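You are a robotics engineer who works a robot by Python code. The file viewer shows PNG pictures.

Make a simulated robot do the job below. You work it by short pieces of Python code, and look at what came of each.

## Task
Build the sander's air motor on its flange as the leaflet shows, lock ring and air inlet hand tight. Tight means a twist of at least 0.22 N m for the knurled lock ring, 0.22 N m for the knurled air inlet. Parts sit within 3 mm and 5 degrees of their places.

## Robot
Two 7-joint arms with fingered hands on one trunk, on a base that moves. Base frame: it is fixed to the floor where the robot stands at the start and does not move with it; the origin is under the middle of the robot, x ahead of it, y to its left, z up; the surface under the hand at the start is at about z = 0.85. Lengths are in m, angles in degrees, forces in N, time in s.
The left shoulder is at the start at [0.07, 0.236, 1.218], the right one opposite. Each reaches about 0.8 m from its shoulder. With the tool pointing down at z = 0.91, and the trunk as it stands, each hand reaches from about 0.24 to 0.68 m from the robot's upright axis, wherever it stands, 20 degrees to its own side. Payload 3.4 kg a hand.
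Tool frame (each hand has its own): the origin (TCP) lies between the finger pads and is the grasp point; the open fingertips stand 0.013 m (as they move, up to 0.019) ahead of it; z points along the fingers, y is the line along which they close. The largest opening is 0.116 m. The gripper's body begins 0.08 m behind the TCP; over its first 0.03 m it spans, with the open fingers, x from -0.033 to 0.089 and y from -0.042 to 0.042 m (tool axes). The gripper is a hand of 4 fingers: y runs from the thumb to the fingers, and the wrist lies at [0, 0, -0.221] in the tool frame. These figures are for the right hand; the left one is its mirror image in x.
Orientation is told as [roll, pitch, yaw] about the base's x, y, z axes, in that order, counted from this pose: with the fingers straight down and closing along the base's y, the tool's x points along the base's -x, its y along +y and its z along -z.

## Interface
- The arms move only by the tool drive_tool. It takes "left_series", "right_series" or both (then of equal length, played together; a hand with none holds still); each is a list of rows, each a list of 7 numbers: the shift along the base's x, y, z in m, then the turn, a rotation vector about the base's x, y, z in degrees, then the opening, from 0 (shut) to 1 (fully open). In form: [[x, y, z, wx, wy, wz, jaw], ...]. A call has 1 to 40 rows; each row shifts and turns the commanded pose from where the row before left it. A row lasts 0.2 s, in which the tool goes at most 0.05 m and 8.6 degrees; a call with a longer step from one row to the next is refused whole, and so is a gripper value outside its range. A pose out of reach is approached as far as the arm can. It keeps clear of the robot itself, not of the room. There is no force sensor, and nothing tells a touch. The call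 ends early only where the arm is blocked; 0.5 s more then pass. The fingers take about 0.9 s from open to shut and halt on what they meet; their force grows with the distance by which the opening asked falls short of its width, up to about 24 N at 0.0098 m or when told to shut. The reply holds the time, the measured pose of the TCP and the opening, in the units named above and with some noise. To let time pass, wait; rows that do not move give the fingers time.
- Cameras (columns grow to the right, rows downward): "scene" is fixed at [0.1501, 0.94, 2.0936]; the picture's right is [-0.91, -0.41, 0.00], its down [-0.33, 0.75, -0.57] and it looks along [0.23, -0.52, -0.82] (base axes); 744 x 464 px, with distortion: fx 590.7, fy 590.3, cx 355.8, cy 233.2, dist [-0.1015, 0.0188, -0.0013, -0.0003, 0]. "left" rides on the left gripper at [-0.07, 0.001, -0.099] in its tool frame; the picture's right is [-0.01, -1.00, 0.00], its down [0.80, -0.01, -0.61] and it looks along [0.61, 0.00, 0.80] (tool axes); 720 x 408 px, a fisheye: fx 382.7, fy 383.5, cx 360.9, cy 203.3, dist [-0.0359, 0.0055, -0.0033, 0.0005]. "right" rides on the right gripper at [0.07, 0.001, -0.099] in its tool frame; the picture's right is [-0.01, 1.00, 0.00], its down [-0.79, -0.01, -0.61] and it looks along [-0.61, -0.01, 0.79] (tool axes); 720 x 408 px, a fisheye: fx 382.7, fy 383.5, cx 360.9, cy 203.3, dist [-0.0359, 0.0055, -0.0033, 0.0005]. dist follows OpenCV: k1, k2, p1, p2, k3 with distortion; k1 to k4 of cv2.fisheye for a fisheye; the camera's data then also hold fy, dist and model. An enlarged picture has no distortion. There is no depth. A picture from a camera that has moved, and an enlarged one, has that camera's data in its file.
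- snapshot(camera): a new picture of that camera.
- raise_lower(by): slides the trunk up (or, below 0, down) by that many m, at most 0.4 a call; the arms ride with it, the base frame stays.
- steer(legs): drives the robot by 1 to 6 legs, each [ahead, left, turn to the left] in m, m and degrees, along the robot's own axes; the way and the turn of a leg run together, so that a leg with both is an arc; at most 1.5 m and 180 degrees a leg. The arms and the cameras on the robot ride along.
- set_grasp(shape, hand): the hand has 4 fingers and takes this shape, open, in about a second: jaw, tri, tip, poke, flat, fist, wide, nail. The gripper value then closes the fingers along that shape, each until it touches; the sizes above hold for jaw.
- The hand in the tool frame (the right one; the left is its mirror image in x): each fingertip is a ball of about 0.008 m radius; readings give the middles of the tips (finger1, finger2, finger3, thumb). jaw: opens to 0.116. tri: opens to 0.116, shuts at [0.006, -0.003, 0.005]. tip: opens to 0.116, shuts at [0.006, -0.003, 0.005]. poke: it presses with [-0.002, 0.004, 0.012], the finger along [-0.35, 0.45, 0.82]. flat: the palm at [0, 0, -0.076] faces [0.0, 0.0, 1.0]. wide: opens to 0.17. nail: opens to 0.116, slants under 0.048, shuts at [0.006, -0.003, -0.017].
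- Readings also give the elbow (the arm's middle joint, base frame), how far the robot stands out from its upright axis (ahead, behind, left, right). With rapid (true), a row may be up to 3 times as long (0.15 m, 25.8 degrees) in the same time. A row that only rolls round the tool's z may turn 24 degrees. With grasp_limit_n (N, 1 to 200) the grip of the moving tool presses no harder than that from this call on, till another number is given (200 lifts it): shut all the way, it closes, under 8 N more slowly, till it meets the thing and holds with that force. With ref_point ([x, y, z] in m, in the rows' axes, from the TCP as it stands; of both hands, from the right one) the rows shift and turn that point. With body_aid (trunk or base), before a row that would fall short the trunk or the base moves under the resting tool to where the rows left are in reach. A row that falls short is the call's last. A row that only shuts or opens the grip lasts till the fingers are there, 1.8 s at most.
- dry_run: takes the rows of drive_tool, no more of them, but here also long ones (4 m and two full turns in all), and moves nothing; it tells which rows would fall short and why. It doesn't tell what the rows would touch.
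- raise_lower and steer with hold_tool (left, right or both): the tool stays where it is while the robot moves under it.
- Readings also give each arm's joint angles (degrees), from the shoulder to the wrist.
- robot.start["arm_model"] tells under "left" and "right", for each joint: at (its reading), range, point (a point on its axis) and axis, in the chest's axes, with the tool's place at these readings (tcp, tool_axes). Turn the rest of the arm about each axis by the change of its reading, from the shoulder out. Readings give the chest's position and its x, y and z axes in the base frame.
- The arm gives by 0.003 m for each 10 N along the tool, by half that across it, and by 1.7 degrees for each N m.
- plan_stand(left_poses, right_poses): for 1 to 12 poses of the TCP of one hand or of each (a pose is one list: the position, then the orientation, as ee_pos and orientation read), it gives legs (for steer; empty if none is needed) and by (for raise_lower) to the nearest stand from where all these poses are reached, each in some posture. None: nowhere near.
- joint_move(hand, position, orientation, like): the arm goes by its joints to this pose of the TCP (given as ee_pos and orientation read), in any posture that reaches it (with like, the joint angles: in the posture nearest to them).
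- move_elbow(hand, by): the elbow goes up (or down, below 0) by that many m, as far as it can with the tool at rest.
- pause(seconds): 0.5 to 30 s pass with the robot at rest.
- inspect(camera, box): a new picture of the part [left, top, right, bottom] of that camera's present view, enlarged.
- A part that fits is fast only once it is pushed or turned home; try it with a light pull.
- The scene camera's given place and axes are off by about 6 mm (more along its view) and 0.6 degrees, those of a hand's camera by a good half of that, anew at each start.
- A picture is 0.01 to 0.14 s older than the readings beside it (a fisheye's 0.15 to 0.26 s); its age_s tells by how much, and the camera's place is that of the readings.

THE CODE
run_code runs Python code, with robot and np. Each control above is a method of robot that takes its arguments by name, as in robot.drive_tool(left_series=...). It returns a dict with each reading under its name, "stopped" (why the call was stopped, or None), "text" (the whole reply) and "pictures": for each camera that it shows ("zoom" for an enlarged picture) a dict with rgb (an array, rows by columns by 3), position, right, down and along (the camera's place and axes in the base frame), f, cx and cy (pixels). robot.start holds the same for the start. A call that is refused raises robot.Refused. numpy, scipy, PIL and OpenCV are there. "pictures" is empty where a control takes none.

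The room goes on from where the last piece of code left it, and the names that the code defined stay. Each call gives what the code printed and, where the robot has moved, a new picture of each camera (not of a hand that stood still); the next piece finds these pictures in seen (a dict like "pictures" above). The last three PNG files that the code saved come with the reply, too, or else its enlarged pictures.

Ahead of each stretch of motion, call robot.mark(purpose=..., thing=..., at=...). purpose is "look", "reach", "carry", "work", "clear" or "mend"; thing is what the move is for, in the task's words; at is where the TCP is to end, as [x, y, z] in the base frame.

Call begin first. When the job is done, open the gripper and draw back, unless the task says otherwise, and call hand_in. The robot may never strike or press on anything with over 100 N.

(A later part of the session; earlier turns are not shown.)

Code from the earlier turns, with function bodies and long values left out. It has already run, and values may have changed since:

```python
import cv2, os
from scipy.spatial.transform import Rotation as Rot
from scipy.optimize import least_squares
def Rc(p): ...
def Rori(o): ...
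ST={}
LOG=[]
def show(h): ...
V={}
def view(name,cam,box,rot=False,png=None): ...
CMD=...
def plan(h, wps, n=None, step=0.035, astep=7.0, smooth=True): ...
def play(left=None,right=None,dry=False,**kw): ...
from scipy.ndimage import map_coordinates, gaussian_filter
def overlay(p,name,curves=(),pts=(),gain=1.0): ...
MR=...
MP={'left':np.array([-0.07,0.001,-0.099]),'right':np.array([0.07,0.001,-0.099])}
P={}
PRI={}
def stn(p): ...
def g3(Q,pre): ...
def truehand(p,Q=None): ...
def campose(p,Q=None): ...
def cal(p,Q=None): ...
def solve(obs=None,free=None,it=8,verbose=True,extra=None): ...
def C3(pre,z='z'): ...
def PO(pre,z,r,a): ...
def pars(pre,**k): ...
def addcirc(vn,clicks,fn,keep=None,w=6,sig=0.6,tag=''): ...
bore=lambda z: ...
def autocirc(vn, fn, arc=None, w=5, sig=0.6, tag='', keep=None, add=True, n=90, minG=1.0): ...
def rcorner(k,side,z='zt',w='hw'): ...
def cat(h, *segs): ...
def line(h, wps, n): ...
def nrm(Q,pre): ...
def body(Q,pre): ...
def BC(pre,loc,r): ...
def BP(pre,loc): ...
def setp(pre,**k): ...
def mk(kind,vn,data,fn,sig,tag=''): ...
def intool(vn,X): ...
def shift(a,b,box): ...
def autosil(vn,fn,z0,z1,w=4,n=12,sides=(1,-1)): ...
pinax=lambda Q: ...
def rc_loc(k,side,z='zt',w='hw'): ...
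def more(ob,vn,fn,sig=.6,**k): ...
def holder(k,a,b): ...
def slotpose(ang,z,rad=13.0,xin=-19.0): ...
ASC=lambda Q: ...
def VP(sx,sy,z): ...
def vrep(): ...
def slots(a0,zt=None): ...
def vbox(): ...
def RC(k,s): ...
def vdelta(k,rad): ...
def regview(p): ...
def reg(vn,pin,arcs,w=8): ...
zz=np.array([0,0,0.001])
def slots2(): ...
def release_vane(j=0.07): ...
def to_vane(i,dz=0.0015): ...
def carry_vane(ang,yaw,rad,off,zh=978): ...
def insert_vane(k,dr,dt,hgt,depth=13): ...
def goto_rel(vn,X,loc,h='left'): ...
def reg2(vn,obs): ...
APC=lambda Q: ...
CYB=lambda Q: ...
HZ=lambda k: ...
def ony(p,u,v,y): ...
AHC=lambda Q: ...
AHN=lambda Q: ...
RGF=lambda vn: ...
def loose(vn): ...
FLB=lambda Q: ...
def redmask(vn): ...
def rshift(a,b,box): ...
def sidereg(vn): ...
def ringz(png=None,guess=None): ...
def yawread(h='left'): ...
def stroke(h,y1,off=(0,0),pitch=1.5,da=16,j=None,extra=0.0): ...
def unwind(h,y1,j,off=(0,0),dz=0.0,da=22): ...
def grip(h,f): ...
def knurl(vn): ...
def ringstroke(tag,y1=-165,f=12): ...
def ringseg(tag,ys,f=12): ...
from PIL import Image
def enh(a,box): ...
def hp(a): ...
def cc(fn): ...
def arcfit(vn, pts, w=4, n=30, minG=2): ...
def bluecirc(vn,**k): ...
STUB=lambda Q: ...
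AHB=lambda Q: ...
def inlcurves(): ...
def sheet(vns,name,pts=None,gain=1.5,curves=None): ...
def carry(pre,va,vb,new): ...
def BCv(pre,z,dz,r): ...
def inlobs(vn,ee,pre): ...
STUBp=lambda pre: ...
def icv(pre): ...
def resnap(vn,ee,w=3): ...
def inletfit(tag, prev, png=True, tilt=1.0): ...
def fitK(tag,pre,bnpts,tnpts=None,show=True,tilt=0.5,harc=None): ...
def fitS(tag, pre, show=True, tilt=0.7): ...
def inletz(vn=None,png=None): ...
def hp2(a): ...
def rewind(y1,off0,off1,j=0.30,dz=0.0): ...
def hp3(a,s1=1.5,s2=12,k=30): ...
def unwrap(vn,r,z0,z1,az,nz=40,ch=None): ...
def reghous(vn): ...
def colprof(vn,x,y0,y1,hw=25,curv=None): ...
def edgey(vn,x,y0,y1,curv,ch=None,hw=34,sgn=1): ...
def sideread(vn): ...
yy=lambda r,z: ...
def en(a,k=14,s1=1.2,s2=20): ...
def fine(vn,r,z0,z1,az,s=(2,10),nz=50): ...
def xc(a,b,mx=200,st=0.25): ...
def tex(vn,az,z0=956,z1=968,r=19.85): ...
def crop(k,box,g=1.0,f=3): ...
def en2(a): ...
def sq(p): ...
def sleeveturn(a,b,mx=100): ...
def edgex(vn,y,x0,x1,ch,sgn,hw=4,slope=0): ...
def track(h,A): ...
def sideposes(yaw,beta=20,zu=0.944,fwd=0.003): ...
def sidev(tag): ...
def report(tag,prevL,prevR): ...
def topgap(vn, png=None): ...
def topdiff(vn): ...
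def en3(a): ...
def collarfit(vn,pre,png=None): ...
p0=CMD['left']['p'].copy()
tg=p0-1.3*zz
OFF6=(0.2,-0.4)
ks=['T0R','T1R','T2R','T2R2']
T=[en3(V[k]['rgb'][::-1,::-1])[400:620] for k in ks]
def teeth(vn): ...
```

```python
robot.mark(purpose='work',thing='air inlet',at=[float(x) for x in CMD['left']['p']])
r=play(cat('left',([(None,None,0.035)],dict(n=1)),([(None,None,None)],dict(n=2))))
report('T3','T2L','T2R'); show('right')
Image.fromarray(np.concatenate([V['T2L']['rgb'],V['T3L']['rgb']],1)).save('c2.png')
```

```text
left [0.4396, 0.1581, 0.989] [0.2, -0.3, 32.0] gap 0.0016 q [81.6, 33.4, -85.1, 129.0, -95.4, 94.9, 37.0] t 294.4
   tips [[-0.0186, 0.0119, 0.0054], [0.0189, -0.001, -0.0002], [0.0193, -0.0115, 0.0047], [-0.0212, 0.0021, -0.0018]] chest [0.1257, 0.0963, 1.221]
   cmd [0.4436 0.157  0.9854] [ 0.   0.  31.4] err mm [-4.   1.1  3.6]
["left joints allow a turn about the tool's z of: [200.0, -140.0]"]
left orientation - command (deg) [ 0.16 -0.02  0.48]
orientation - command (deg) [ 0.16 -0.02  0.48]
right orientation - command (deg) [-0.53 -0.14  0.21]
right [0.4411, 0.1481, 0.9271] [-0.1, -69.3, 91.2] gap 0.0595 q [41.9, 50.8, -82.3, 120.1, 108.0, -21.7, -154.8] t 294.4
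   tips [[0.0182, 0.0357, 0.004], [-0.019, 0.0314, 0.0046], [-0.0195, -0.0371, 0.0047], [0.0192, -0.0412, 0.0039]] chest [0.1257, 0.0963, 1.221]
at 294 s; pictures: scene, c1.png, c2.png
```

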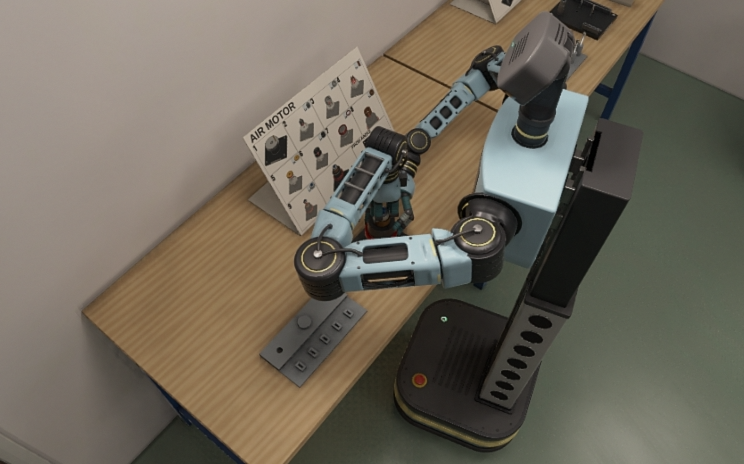

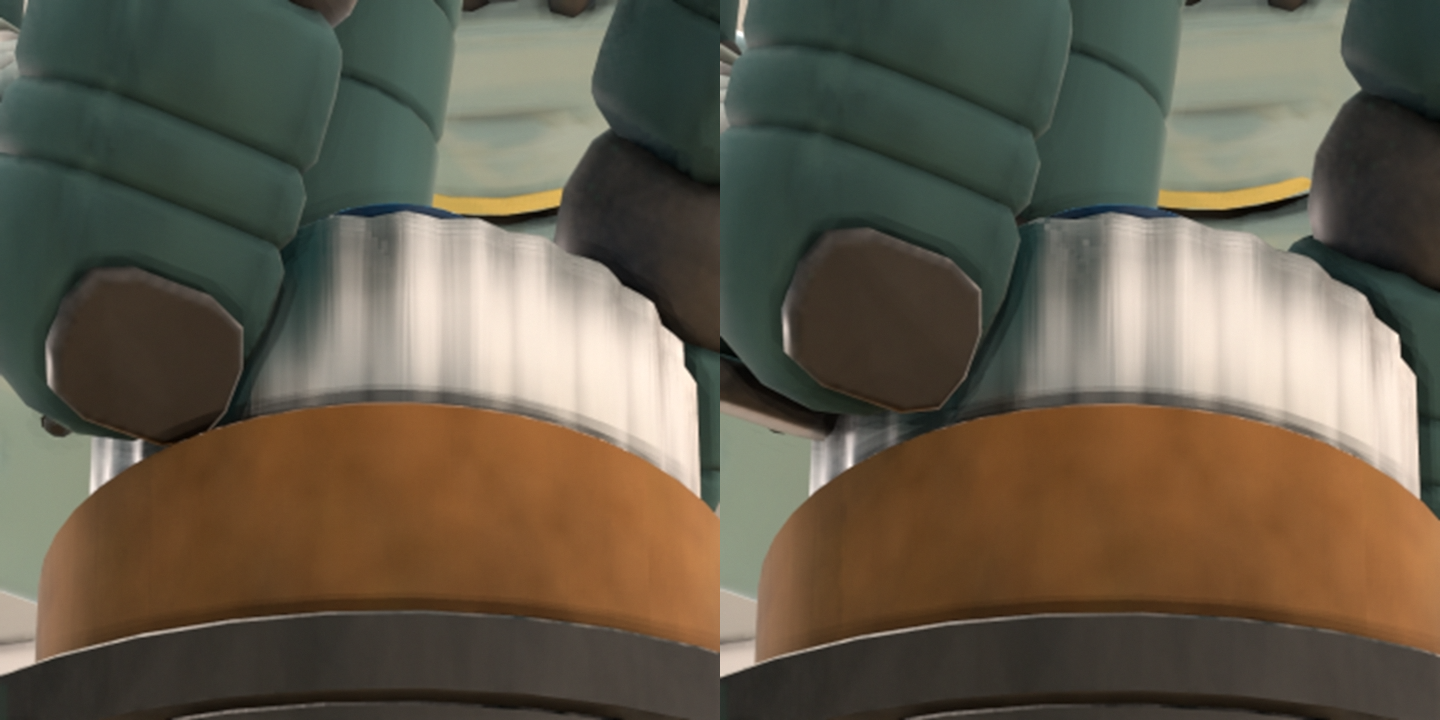

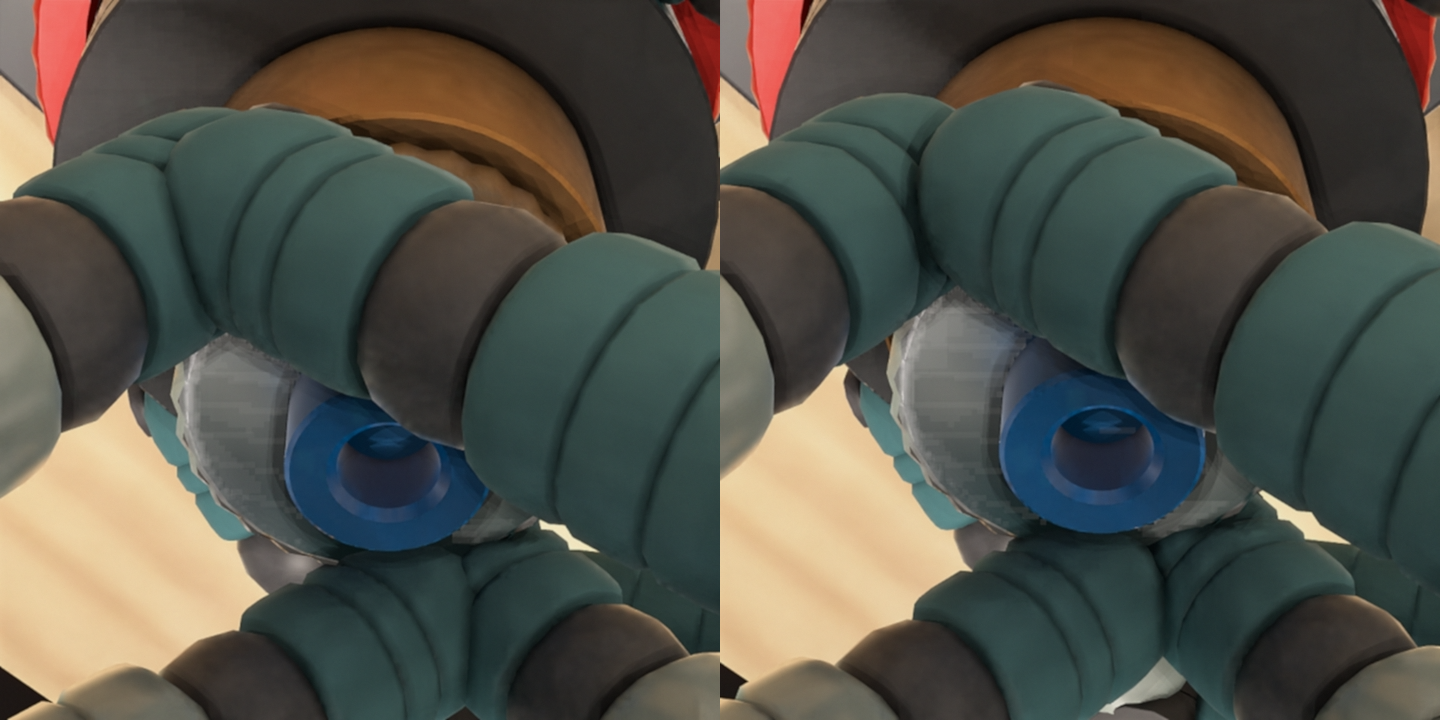

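```python
cl=CMD['left']; Ccmd=cl['p']+Rori(cl['o'])@np.array([0.2,-0.4,0])/1000
YQ=26.0; pq=Ccmd-Rori([0,0,YQ])@np.array([19,0,0])/1000; pq[2]=0.9875
AL=cat('left',([(cl['p']+3*zz,None,0.42)],dict(n=2)),([(pq,YQ,None)],dict(n=3)))
cr=CMD['right']; pr_=cr['p']+np.array([0,4.0,0])/1000
AR=cat('right',([(None,None,0)],dict(n=2)),([(pr_,None,0.75)],dict(n=3))); AR[2:,6]=0.75
r=play(AL,AR,dry=True)
if 'every row' in r['text']:
    robot.mark(purpose='mend',thing='air inlet (pinch it across its diameter)',at=[float(x) for x in pq])
    r=play(AL,AR)
    view('Q0L','left',[275,150,445,320],png='c1.png'); loose('Q0L'); sidev('Q0R'); view('Q0w','right',[200,60,530,390],png='c2.png',rot=True)
```

```text
every row is in reach
left [0.4591, 0.165, 0.9845] [0.4, -0.1, 26.5] gap 0.0494 q [81.6, 34.7, -85.3, 126.3, -95.7, 94.4, 27.6] t 296.0
   tips [[-0.0199, 0.0318, 0.0047], [0.0194, 0.0342, 0.0055], [0.0188, -0.0326, 0.0043], [-0.017, -0.0331, 0.0052]] chest [0.1295, 0.0993, 1.2209]
   cmd [0.4607 0.1649 0.9875] [ 0.  0. 26.] err mm [-1.6  0.1 -3. ]
right [0.4415, 0.1562, 0.9293] [0.1, -69.9, 91.0] gap 0.0859 q [42.0, 49.6, -82.8, 120.0, 107.1, -20.8, -153.9] t 296.0
   tips [[0.0185, 0.0529, 0.004], [-0.0185, 0.0516, 0.0036], [-0.0183, -0.0527, 0.0038], [0.0177, -0.0529, 0.0042]] chest [0.1295, 0.0993, 1.2209]
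   cmd [0.4427 0.1564 0.9289] [  0. -70.  91.] err mm [-1.2 -0.2  0.4]
["left joints allow a turn about the tool's z of: [200.0, -140.0]", "right joints allow a turn about the tool's z of: [360.0, -20.0]"]
at 296 s; pictures: scene, right, left, c1.png, c2.png
```

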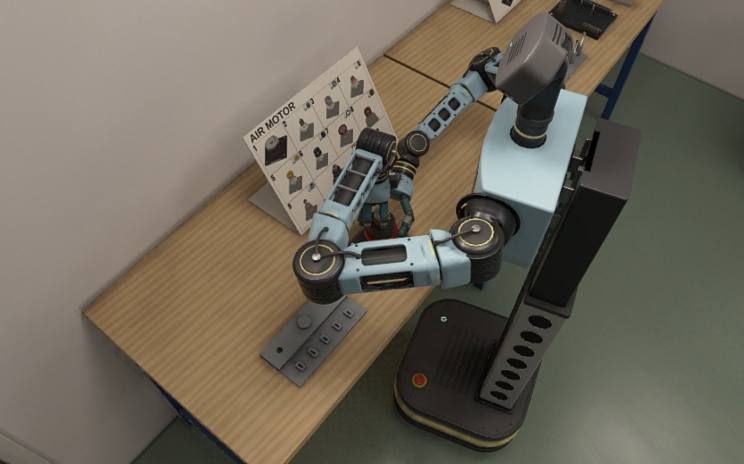

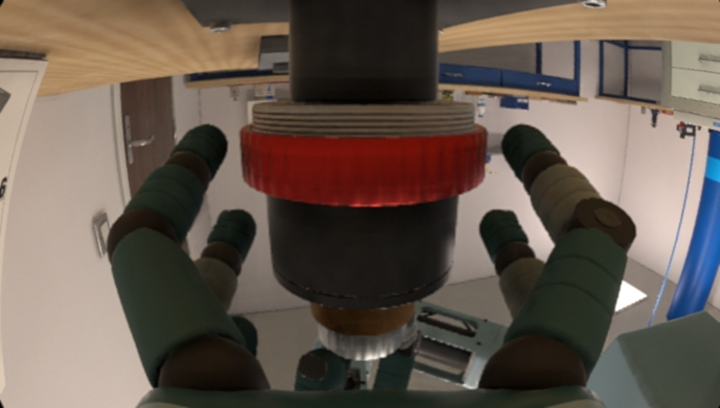

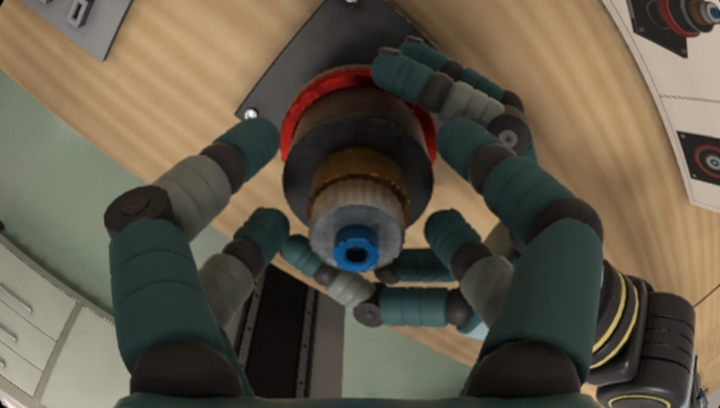

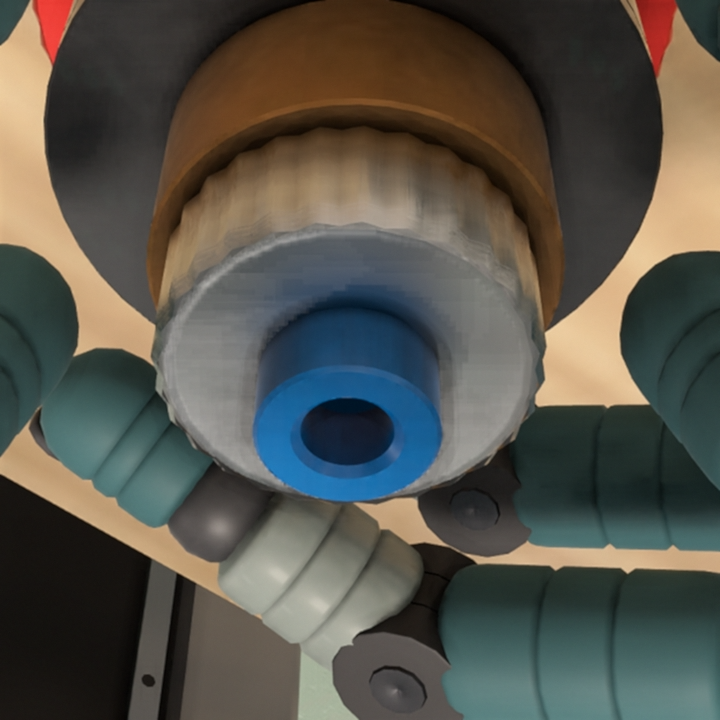

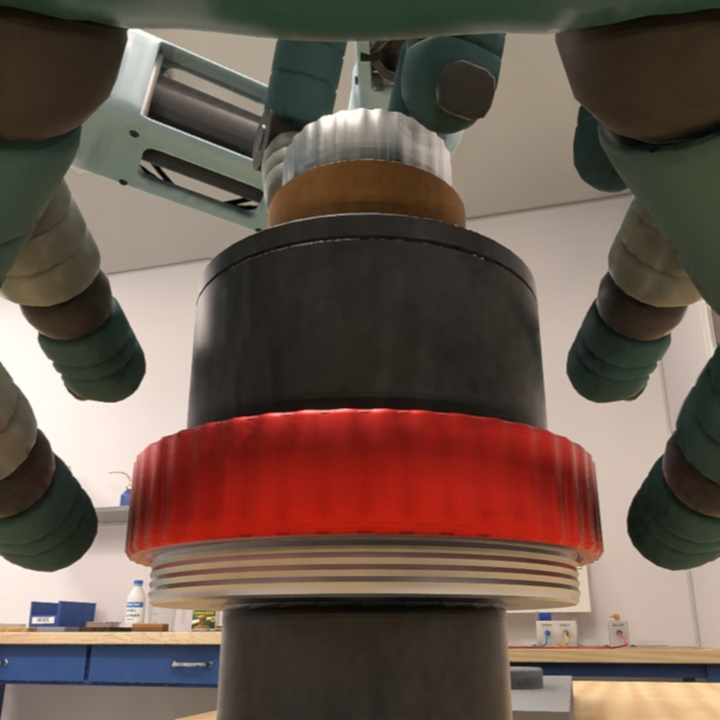

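```python
vn='Q0L'; t,R=truehand(V[vn]); c=t*1000+R@np.array([19,0,13]); pars('hq',x=c[0],y=c[1],z=c[2],nx=0,ny=0,a=0)
ee={'col':arcfit(vn,[(254,432),(268,468),(305,493),(348,500),(392,493),(428,468),(442,432)],w=4),
    'ch':arcfit(vn,[(291,435),(305,464),(347,478),(390,464),(405,435)],w=3),
    'bl':arcfit(vn,[(156,335),(155,375),(166,412),(195,452)],w=7),'br':arcfit(vn,[(545,335),(544,380),(532,418),(500,455)],w=7),
    'bn':arcfit(vn,[(205,180),(270,140),(355,127),(440,142),(505,185)],w=6,n=50)}
solve(inlobs(vn,ee,'hq'),free=['hq.x','hq.y','hq.z']); print('inlet in left tool',intool(vn,C3('hq')(P)).round(2))
overlay(cal(vn),'c1.png',icv('hq')[3:6],list(ee.values()))
vn='Q0w'; loose(vn); s=stn(V[vn]); PRI[s+'.tz']=(-2,2.0)
fl=lambda pts:[(719-x,719-y) for x,y in pts]
E=arcfit(vn,fl([(207,272),(250,232),(310,216),(367,213),(430,218),(490,238),(530,275)]),w=4)
Es=np.r_[arcfit(vn,fl([(196,320),(192,370),(188,420)]),n=8),arcfit(vn,fl([(539,320),(543,370),(546,420)]),n=8)]
solve([mk('circ',vn,E,lambda Q:(C3('ah')(Q)-[0,0,0.4],32.45),1.0),mk('sil',vn,Es,lambda Q:(C3('ah')(Q),32.45,np.array([0,0,1.])),1.0)],free=[s+'.t'])
t,R=truehand(V[vn]); print('right true-cmd',(t-CMD['right']['p'])*1000)
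for tp in ST['right_fingertips']: print((t*1000+R@np.array(tp)*1000-[P['ah.x'],P['ah.y'],0]).round(1))
```

```text
rms/sig 1.07 bad: []
inlet in left tool [17.85 -0.03 12.68]
rms/sig 0.85 bad: []
right true-cmd [-0.89   -0.977  -0.3003]
[-54.6  -5.9 909.7]
[-53.6   6.3 944.6]
[ 50.7   8.5 944.6]
[ 51.2  -3.4 910.6]
at 296 s; pictures: c1.png
```

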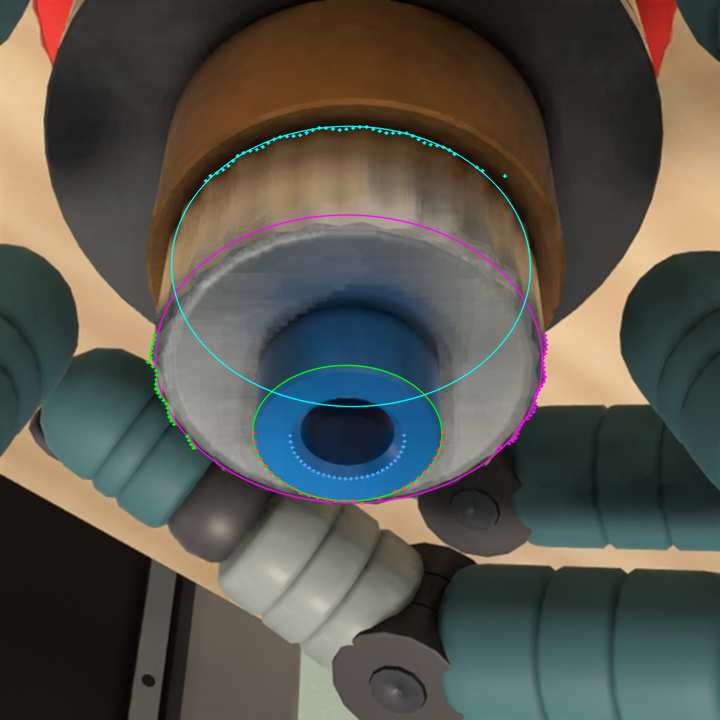

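```python
def fullv(name,cam='left'):
    p=dict(robot.snapshot(camera=cam)['pictures'][cam]); p['cam']=cam; p['st']=dict(ST); V[name]=p; return p
def qrep(tag):
    fullv(tag+'F'); view(tag+'L','left',[275,150,445,320]); view(tag+'R','right',[318,288,408,378]); print('left',end=' '); yawread(); print('right',end=' '); yawread('right')
def qshow(a,b):
    Image.fromarray(np.concatenate([V[a+'R']['rgb'][::-1,::-1],V[b+'R']['rgb'][::-1,::-1]],1)).save('c1.png')
    Image.fromarray(np.concatenate([V[a+'L']['rgb'],V[b+'L']['rgb']],1)).save('c2.png')
qrep('Q0')
robot.mark(purpose='work',thing='air inlet',at=[float(x) for x in CMD['left']['p']])
r=play(plan('left',[(None,None,0)]),plan('right',[(None,None,0)]),grasp_limit_n=200)
qrep('Q1')
OFFQ=(17.85,0)
r=play(stroke('left',YQ-8,OFFQ,pitch=0,da=8)); qrep('Q2'); qshow('Q1','Q2')
```

```text
left orientation - command (deg) [0.33 0.14 0.36]
right orientation - command (deg) [ 0.13 -0.11  0.13]
left [0.4593, 0.1651, 0.984] [0.3, -0.2, 26.6] gap 0.007 q [81.6, 34.7, -85.4, 126.4, -95.8, 94.3, 27.7] t 301.2
   tips [[-0.0186, 0.0068, 0.0043], [0.0187, 0.0199, 0.0044], [0.0185, -0.0223, 0.004], [-0.0179, -0.0021, 0.003]] chest [0.1299, 0.0996, 1.2209]
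   cmd [0.4607 0.1649 0.9875] [ 0.  0. 26.] err mm [-1.4  0.2 -3.5]
right [0.4427, 0.1556, 0.9279] [-0.2, -69.8, 91.2] gap 0.0657 q [42.4, 49.7, -83.1, 120.2, 106.5, -20.6, -153.2] t 301.2
   tips [[0.019, 0.0423, 0.0044], [-0.0186, 0.0329, 0.005], [-0.0189, -0.0367, 0.0046], [0.0176, -0.045, 0.0038]] chest [0.1299, 0.0996, 1.2209]
   cmd [0.4427 0.1564 0.9289] [  0. -70.  91.] err mm [-0.  -0.8 -1. ]
["left joints allow a turn about the tool's z of: [200.0, -140.0]", "right joints allow a turn about the tool's z of: [360.0, -20.0]"]
left orientation - command (deg) [0.31 0.06 0.36]
right orientation - command (deg) [-0.09 -0.13 -0.11]
left [0.4616, 0.1622, 0.9845] [0.4, -0.3, 19.1] gap 0.0069 q [81.8, 34.2, -85.5, 126.0, -95.8, 94.2, 20.3] t 302.4
   tips [[-0.0186, 0.0068, 0.0043], [0.0187, 0.0199, 0.0044], [0.0185, -0.0223, 0.004], [-0.0179, -0.0021, 0.003]] chest [0.1299, 0.0996, 1.2209]
   cmd [0.4617 0.1626 0.9875] [ 0.  0. 18.] err mm [-0.1 -0.4 -3. ]
["left joints allow a turn about the tool's z of: [190.0, -150.0]"]
left orientation - command (deg) [0.28 0.14 0.99]
right orientation - command (deg) [-0.08 -0.14 -0.23]
at 303 s; pictures: scene, right, left, c1.png, c2.png
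```

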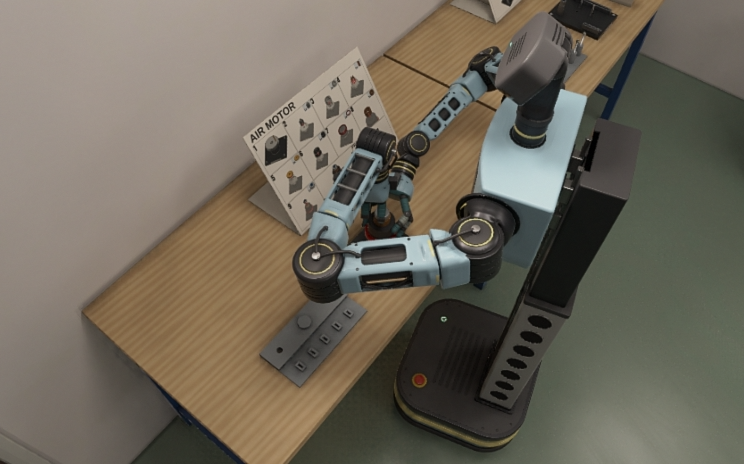

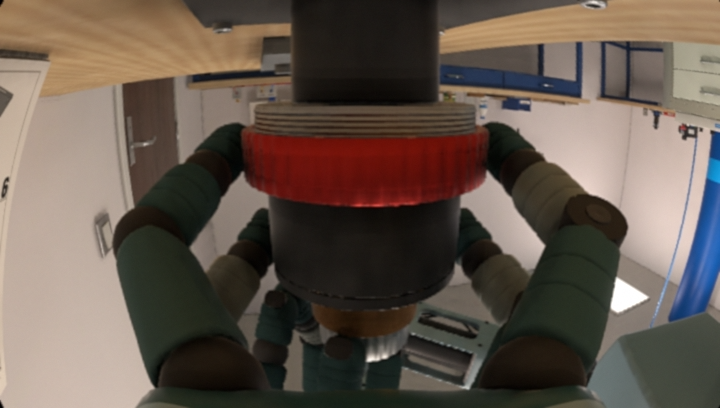

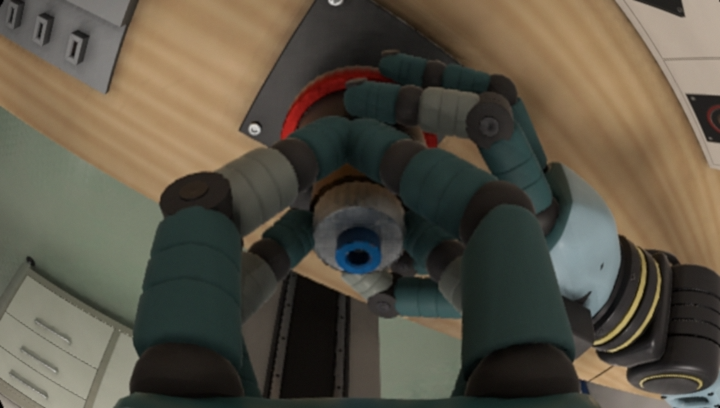

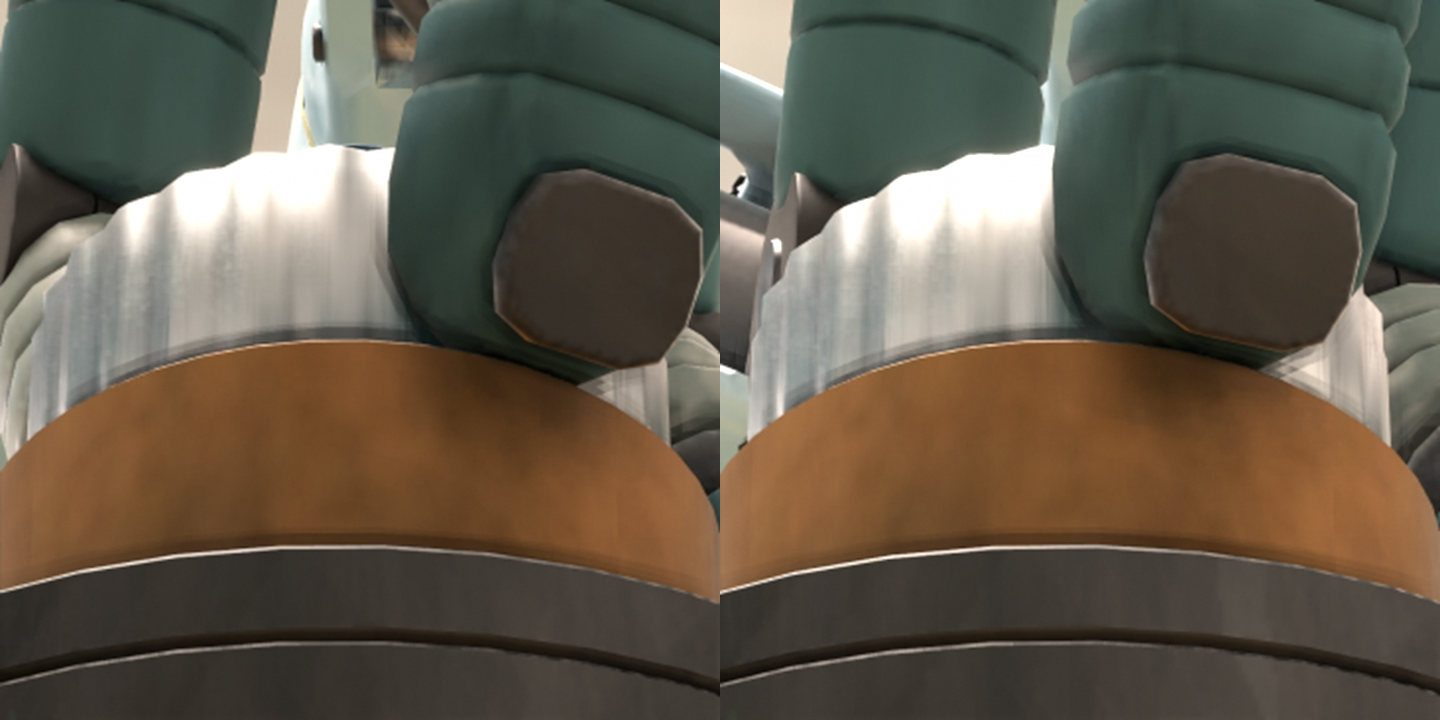

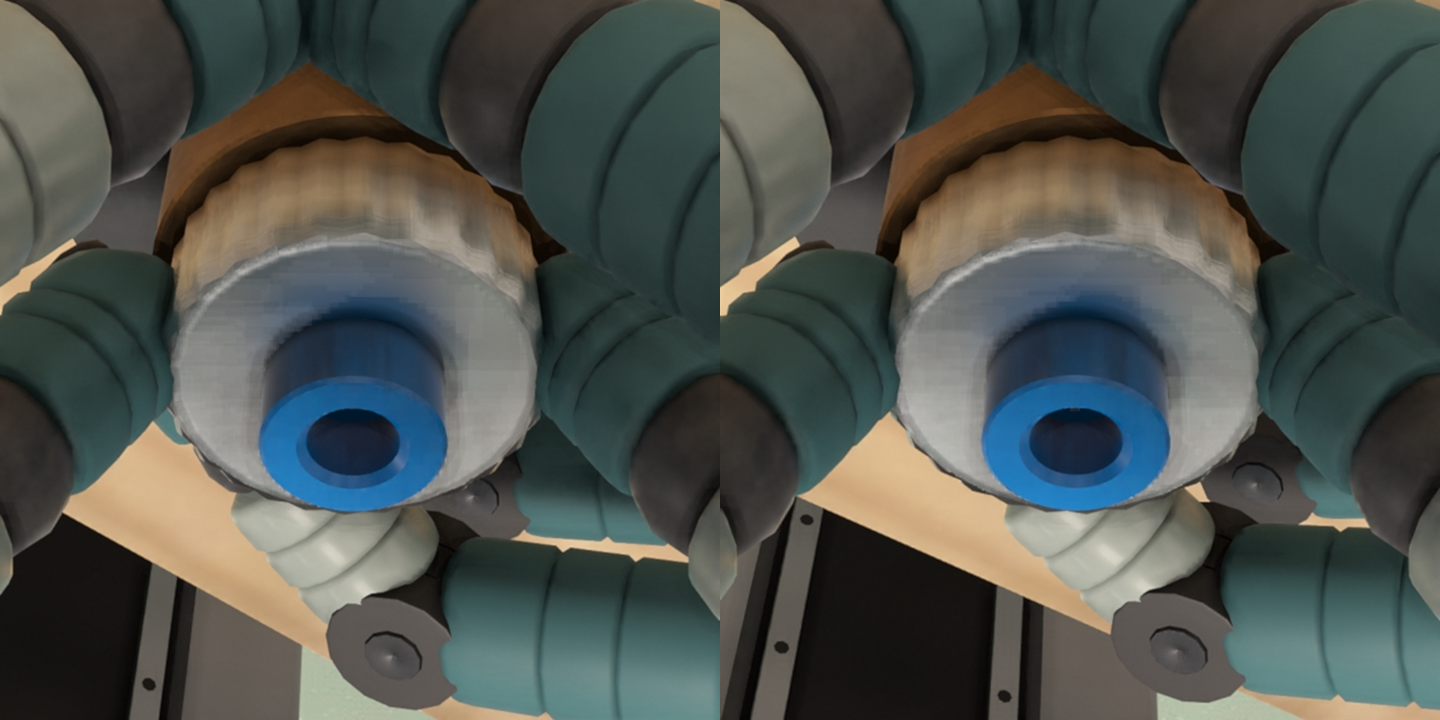

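```python
robot.mark(purpose='work',thing='air inlet',at=[float(x) for x in CMD['left']['p']])
r=play(stroke('left',YQ-16,OFFQ,pitch=0,da=8)); qrep('Q3'); qshow('Q2','Q3'); show('right')
def rect(vn,z=0.8502):
    p=V[vn]; xs=np.arange(0.33,0.60,0.0005); ys=np.arange(0.05,0.42,0.0005); X,Y=np.meshgrid(xs,ys); W=np.stack([X.ravel(),Y.ravel(),np.full(X.size,z)],1)
    t,R=campose(p) if (regview(p) or True) else None; c=(W-t)@R
    K=np.array([[382.7,0,360.9],[0,383.5,203.3],[0,0,1]]); uv,_=cv2.fisheye.projectPoints(c[:,None,:],np.zeros(3),np.zeros(3),K,np.array([-0.0359,0.0055,-0.0033,0.0005]))
    return cv2.remap(p['rgb'],uv[:,0,0].reshape(X.shape).astype(np.float32),uv[:,0,1].reshape(X.shape).astype(np.float32),cv2.INTER_CUBIC)
T=[en3(V[k+'R']['rgb'][::-1,::-1])[340:560] for k in('Q0','Q1','Q2','Q3')]
U=[np.asarray(Image.fromarray(V[k+'R']['rgb'][::-1,::-1][110:330]).convert('L')) for k in('Q0','Q1','Q2','Q3')]
Image.fromarray(np.concatenate([np.concatenate(U,0),np.concatenate(T,0)],1)).save('c3.png')
```

```text
left [0.4613, 0.1606, 0.9855] [0.2, -0.1, 11.0] gap 0.0069 q [82.0, 33.6, -85.7, 125.6, -95.7, 94.1, 12.4] t 303.9
   tips [[-0.0186, 0.0068, 0.0043], [0.0187, 0.0199, 0.0044], [0.0185, -0.0223, 0.004], [-0.0179, -0.0021, 0.003]] chest [0.1297, 0.0997, 1.2209]
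   cmd [0.4623 0.1602 0.9875] [ 0.  0. 10.] err mm [-1.   0.4 -2. ]
["left joints allow a turn about the tool's z of: [180.0, -160.0]"]
left orientation - command (deg) [0.24 0.06 0.7 ]
right orientation - command (deg) [-0.16 -0.06 -0.24]
right [0.4428, 0.1556, 0.9279] [-0.1, -69.8, 90.6] gap 0.0658 q [42.5, 49.8, -83.3, 120.3, 106.1, -20.1, -152.6] t 303.9
   tips [[0.0197, 0.0435, 0.0043], [-0.0186, 0.0329, 0.005], [-0.0189, -0.0367, 0.0046], [0.0176, -0.045, 0.0038]] chest [0.1297, 0.0997, 1.2209]
at 304 s; pictures: scene, left, c1.png, c2.png, c3.png
```

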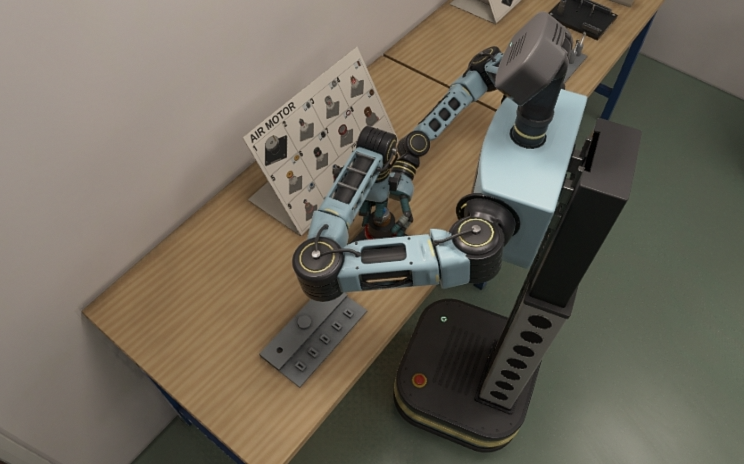

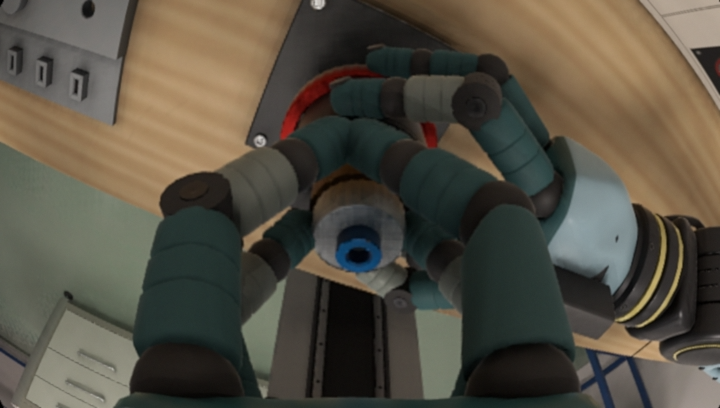

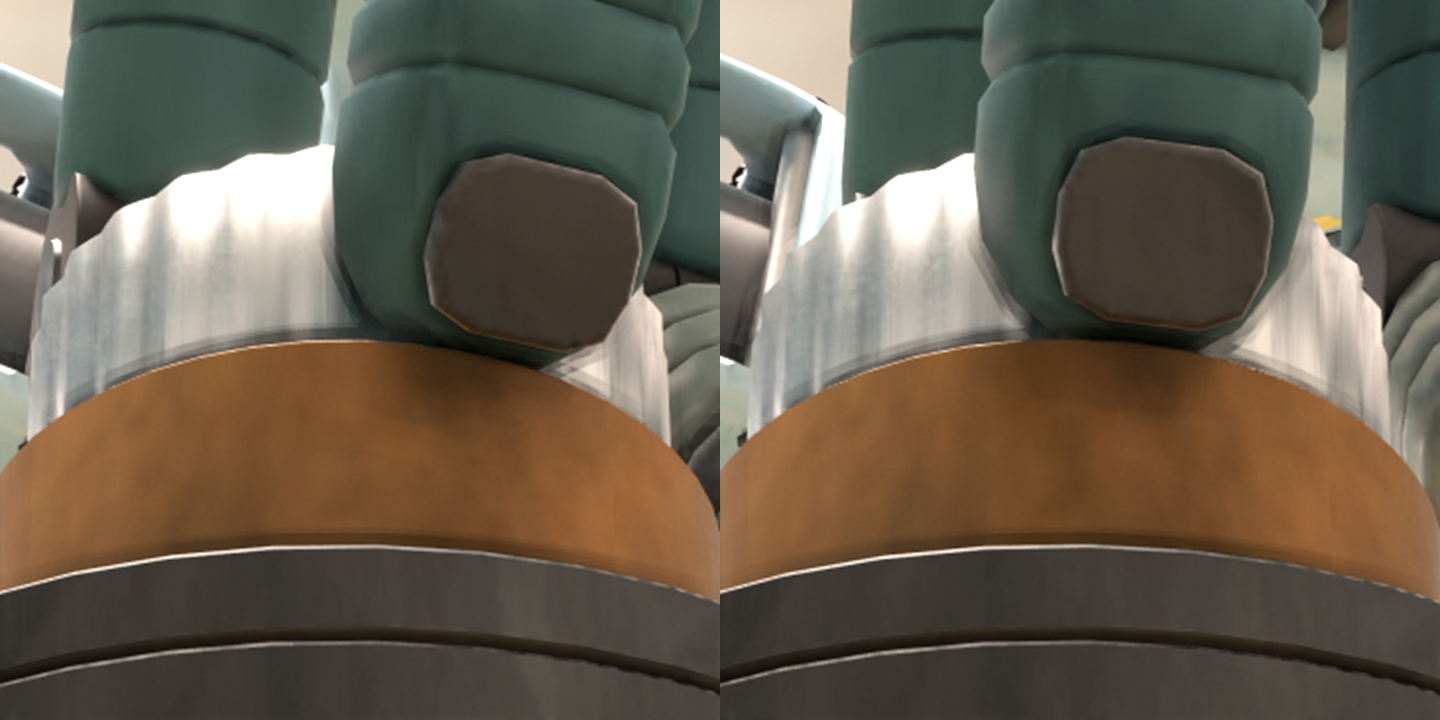

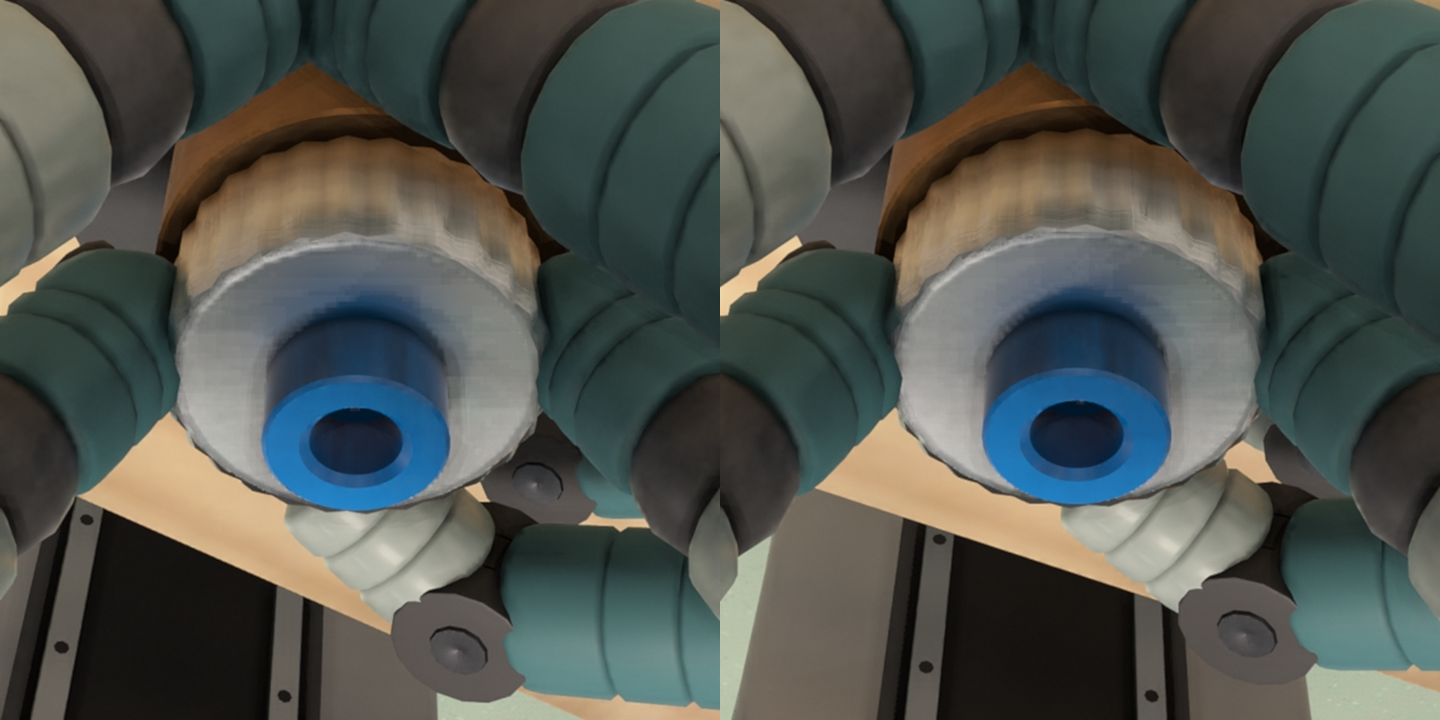

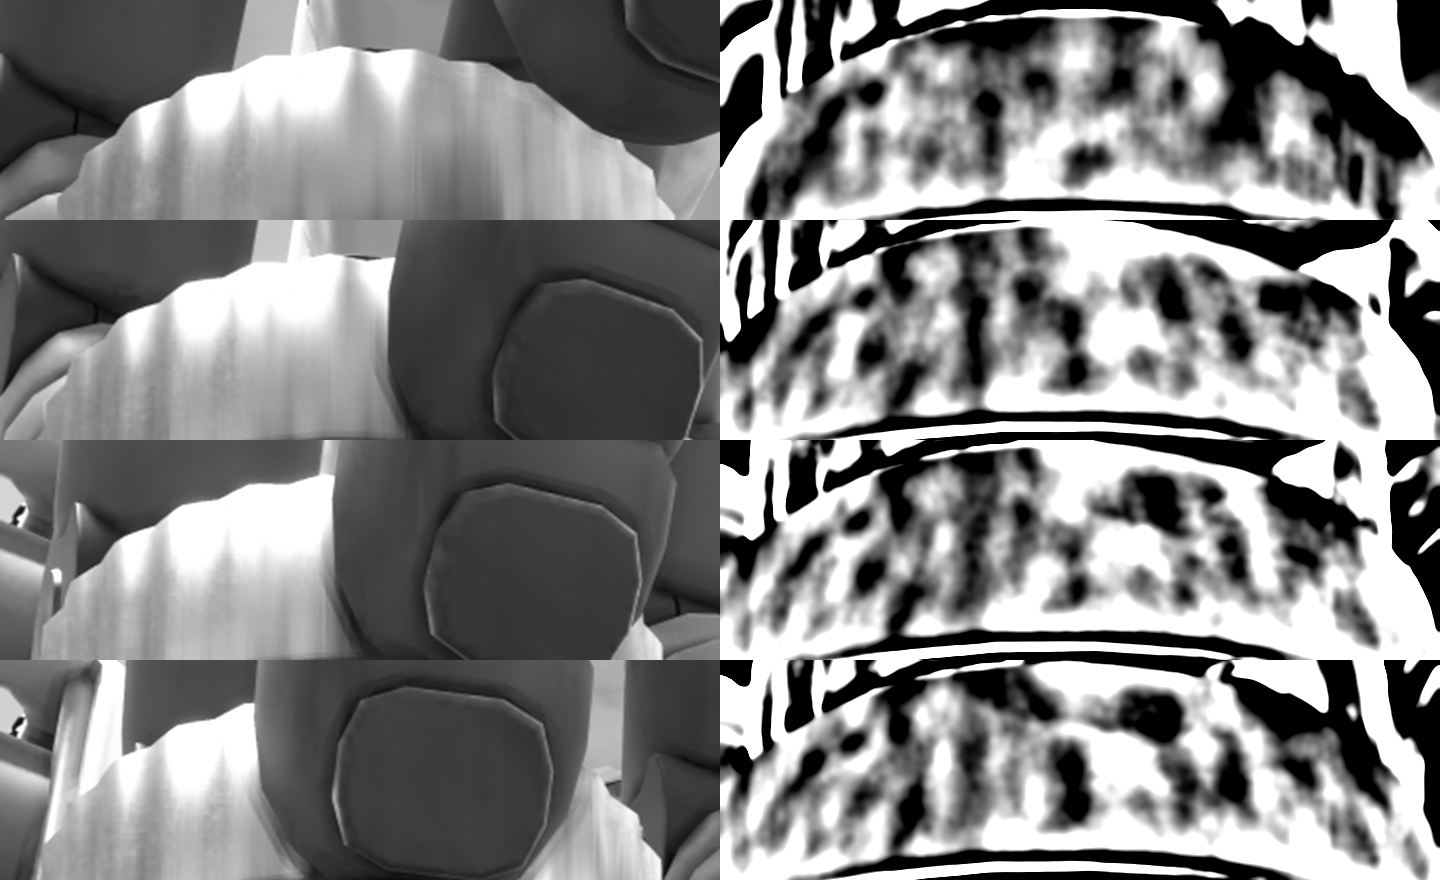

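```python
KF=np.array([[382.7,0,360.9],[0,383.5,203.3],[0,0,1]]); DF=np.array([-0.0359,0.0055,-0.0033,0.0005])
def fproj(W,t,R):
    c=(W-t)@R; r=np.hypot(c[:,0],c[:,1]); th=np.arctan2(r,c[:,2]); td=th*(1+DF[0]*th**2+DF[1]*th**4+DF[2]*th**6+DF[3]*th**8); s=td/np.maximum(r,1e-9)
    return np.stack([KF[0,0]*c[:,0]*s+KF[0,2],KF[1,1]*c[:,1]*s+KF[1,2]],1)
def campraw(p):
    Rh=Rc(p)@MR['left'].T; th=np.array(p['position'])-Rh@MP['left']; dR=Rot.from_rotvec(np.radians(g3(P,'left.r'))).as_matrix()
    return th+Rh@(MP['left']+g3(P,'left.t')/1000),Rh@MR['left']@dR,Rh
def hpf(vn):
    g=np.log(V[vn]['rgb'].astype(float).mean(2)+15); return gaussian_filter(g,1.0)-gaussian_filter(g,6)
def relyaw(a,b,polys):
    ta,Ra,Ha=campraw(V[a]); tb,Rb,Hb=campraw(V[b]); Ws=[];Is=[]; A=hpf(a); B=hpf(b)
    for poly,z in polys:
        m=np.zeros(A.shape,np.uint8); cv2.fillPoly(m,[np.array(poly,np.int32)],1); ys,xs=np.nonzero(m)
        u=cv2.fisheye.undistortPoints(np.stack([xs,ys],1).astype(float)[:,None],KF,DF)[:,0]; D=np.c_[u,np.ones(len(u))]@Ra.T
        Ws.append(ta+D*((z-ta[2])/D[:,2])[:,None]); Is.append(A[ys,xs])
    W=np.concatenate(Ws); I=np.concatenate(Is)
    def f(x):
        uv=fproj(W,tb+x[:3]/1000,Rot.from_rotvec(np.radians(x[3:6])).as_matrix()@Rb); return np.r_[map_coordinates(B,[uv[:,1],uv[:,0]],order=1,mode='nearest')-I,x[:3]*0.01,x[3:5]*0.1]
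    s=least_squares(f,np.zeros(6),loss='soft_l1',f_scale=0.02,diff_step=None,x_scale=[1,1,1,.1,.1,.1],jac='3-point')
    Hb2=Rot.from_rotvec(np.radians(s.x[3:6])).as_matrix()@Hb
    y=np.degrees(Rot.from_matrix(Hb2@Ha.T).as_rotvec()[2]); print(a,b,'turned %.2f'%y,s.x.round(2),'rms',np.sqrt((s.fun**2).mean()).round(4)); return y
Image.fromarray(np.concatenate([np.concatenate([V[k]['rgb'] for k in ks],1) for ks in(('Q0F','Q1F'),('Q2F','Q3F'))],0)).save('c1.png')
PL=[([(135,15),(285,10),(225,95),(215,125),(150,165),(90,150),(45,110),(20,80),(110,85)],0.8502),([(480,15),(580,15),(640,130),(680,220),(620,200),(550,90)],0.8502),([(290,20),(320,8),(310,50),(262,125),(228,118)],0.860),([(20,8),(115,8),(98,62),(30,25)],0.864)]
for a,b in(('Q0F','Q1F'),('Q1F','Q2F'),('Q1F','Q3F'),('Q2F','Q3F')): relyaw(a,b,PL[:3])
```

```text
Q0F Q1F turned -0.12 [-0.31 -0.51  0.52  0.07 -0.14 -0.12] rms 0.0165
Q1F Q2F turned -7.09 [ 2.14  3.1  -3.18 -0.25  0.53  0.28] rms 0.0172
Q1F Q3F turned -15.05 [ 2.61  4.12 -3.35 -0.34  0.83  0.48] rms 0.0518
Q2F Q3F turned -7.99 [ 1.68  0.88 -0.5  -0.12  0.57  0.17] rms 0.0203
at 304 s; pictures: c1.png
```

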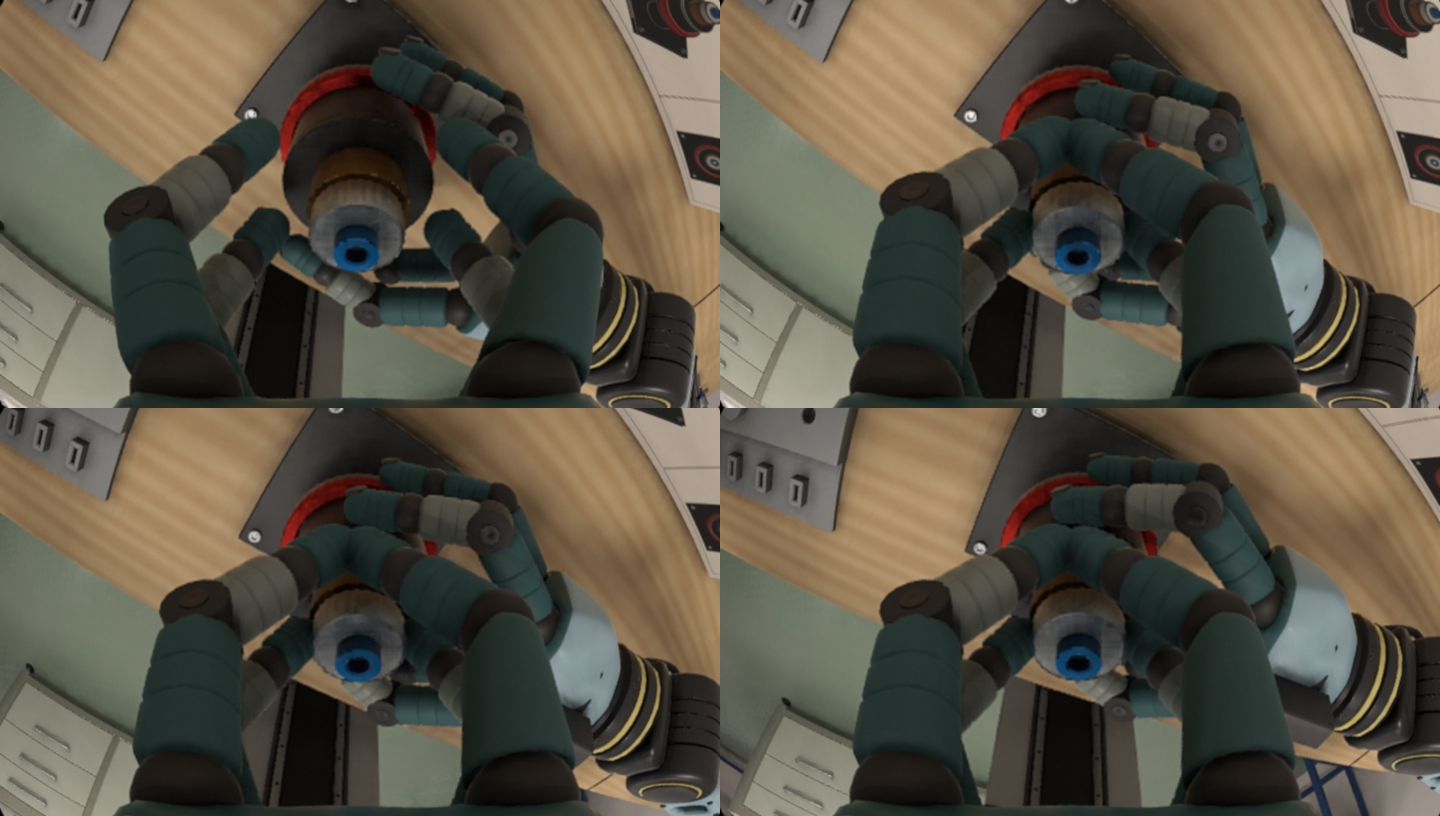

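```python
def relyaw2(a,b,regs,ts=0.15,rs=1.5):
    ta,Ra,Ha=campraw(V[a]); tb,Rb,Hb=campraw(V[b]); Ws=[];Is=[]; A=hpf(a); B=hpf(b)
    for poly,z in regs:
        m=np.zeros(A.shape,np.uint8); cv2.fillPoly(m,[np.array(poly,np.int32)],1); ys,xs=np.nonzero(m)
        u=cv2.fisheye.undistortPoints(np.stack([xs,ys],1).astype(float)[:,None],KF,DF)[:,0]; D=np.c_[u,np.ones(len(u))]@Ra.T
        W=ta+D*((z-ta[2])/D[:,2])[:,None] if z<1.5 else ta+D/np.linalg.norm(D,axis=1)[:,None]*z
        uv=fproj(W,tb,Rb); ok=(uv[:,0]>4)&(uv[:,0]<715)&(uv[:,1]>4)&(uv[:,1]<400); Ws.append(W[ok]); Is.append(A[ys,xs][ok])
    W=np.concatenate(Ws); I=np.concatenate(Is)
    def f(x):
        uv=fproj(W,tb+x[:3]/1000,Rot.from_rotvec(np.radians(x[3:6])).as_matrix()@Rb); return np.r_[map_coordinates(B,[uv[:,1],uv[:,0]],order=1,mode='nearest')-I,x[:3]*ts,x[3:5]*rs]
    x=np.zeros(6)
    for it in range(25):
        r=f(x); J=np.stack([(f(x+d)-f(x-d))/(2*d.sum()) for d in np.diag([.2,.2,.2,.04,.04,.04])],1); w=np.ones(len(r)); w[:-5]=1/(1+(r[:-5]/0.02)**2)
        x-=np.linalg.solve(J.T@(J*w[:,None]),J.T@(r*w))
    y=np.degrees(Rot.from_matrix(Rot.from_rotvec(np.radians(x[3:6])).as_matrix()@Hb@Ha.T).as_rotvec()[2]); print(a,b,'turned %.2f'%y,x.round(2),'mad',np.median(np.abs(f(x))).round(4)); return y
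R1_=[([(135,20),(270,20),(222,100),(215,125),(150,160),(95,130),(115,75)],0.8502),([(490,15),(580,15),(635,130),(660,210),(620,190),(560,90)],0.8502),([(290,25),(312,8),(308,45),(262,124),(232,117)],0.8605),([(5,262),(60,300),(95,335),(70,385),(5,385)],1.9)]
R2_=[([(140,20),(275,20),(230,110),(215,135),(150,165),(100,150),(120,85)],0.8502),([(500,15),(590,15),(650,130),(670,210),(630,190),(570,90)],0.8502),([(295,25),(315,8),(310,50),(265,138),(238,130)],0.8605),([(25,270),(80,310),(110,340),(70,395),(5,350)],1.9)]
for nm,sel in (('all',slice(0,4)),('near',slice(0,3)),('far',slice(3,4))):
    print(nm); relyaw2('Q0F','Q1F',R1_[sel]); relyaw2('Q1F','Q2F',R1_[sel]); relyaw2('Q2F','Q3F',R2_[sel])
```

```text
all
Q0F Q1F turned -0.09 [ 0.06 -0.1   0.22 -0.02 -0.02 -0.09] mad 0.0018
Q1F Q2F turned -7.29 [ 0.    1.56 -1.24  0.03 -0.08  0.08] mad 0.0023
Q2F Q3F turned -8.05 [-0.41  0.18  0.64  0.03  0.04  0.11] mad 0.0027
near
Q0F Q1F turned -0.10 [ 0.12 -0.14  0.25 -0.02 -0.01 -0.09] mad 0.0017
Q1F Q2F turned -7.33 [ 0.26  1.4  -1.15  0.04 -0.04  0.04] mad 0.0022
Q2F Q3F turned -7.99 [-0.48  0.36  0.38  0.02  0.04  0.17] mad 0.0024
far
Q0F Q1F turned -0.08 [ 0.09  0.06 -0.13 -0.01 -0.02 -0.08] mad 0.0023
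Q1F Q2F turned -7.34 [ 0.07  0.01 -0.24 -0.02 -0.08  0.03] mad 0.0033
Q2F Q3F turned -8.07 [-0.06  0.05  0.18  0.03  0.06  0.09] mad 0.0051
at 304 s; pictures: none, as the robot has not moved
```

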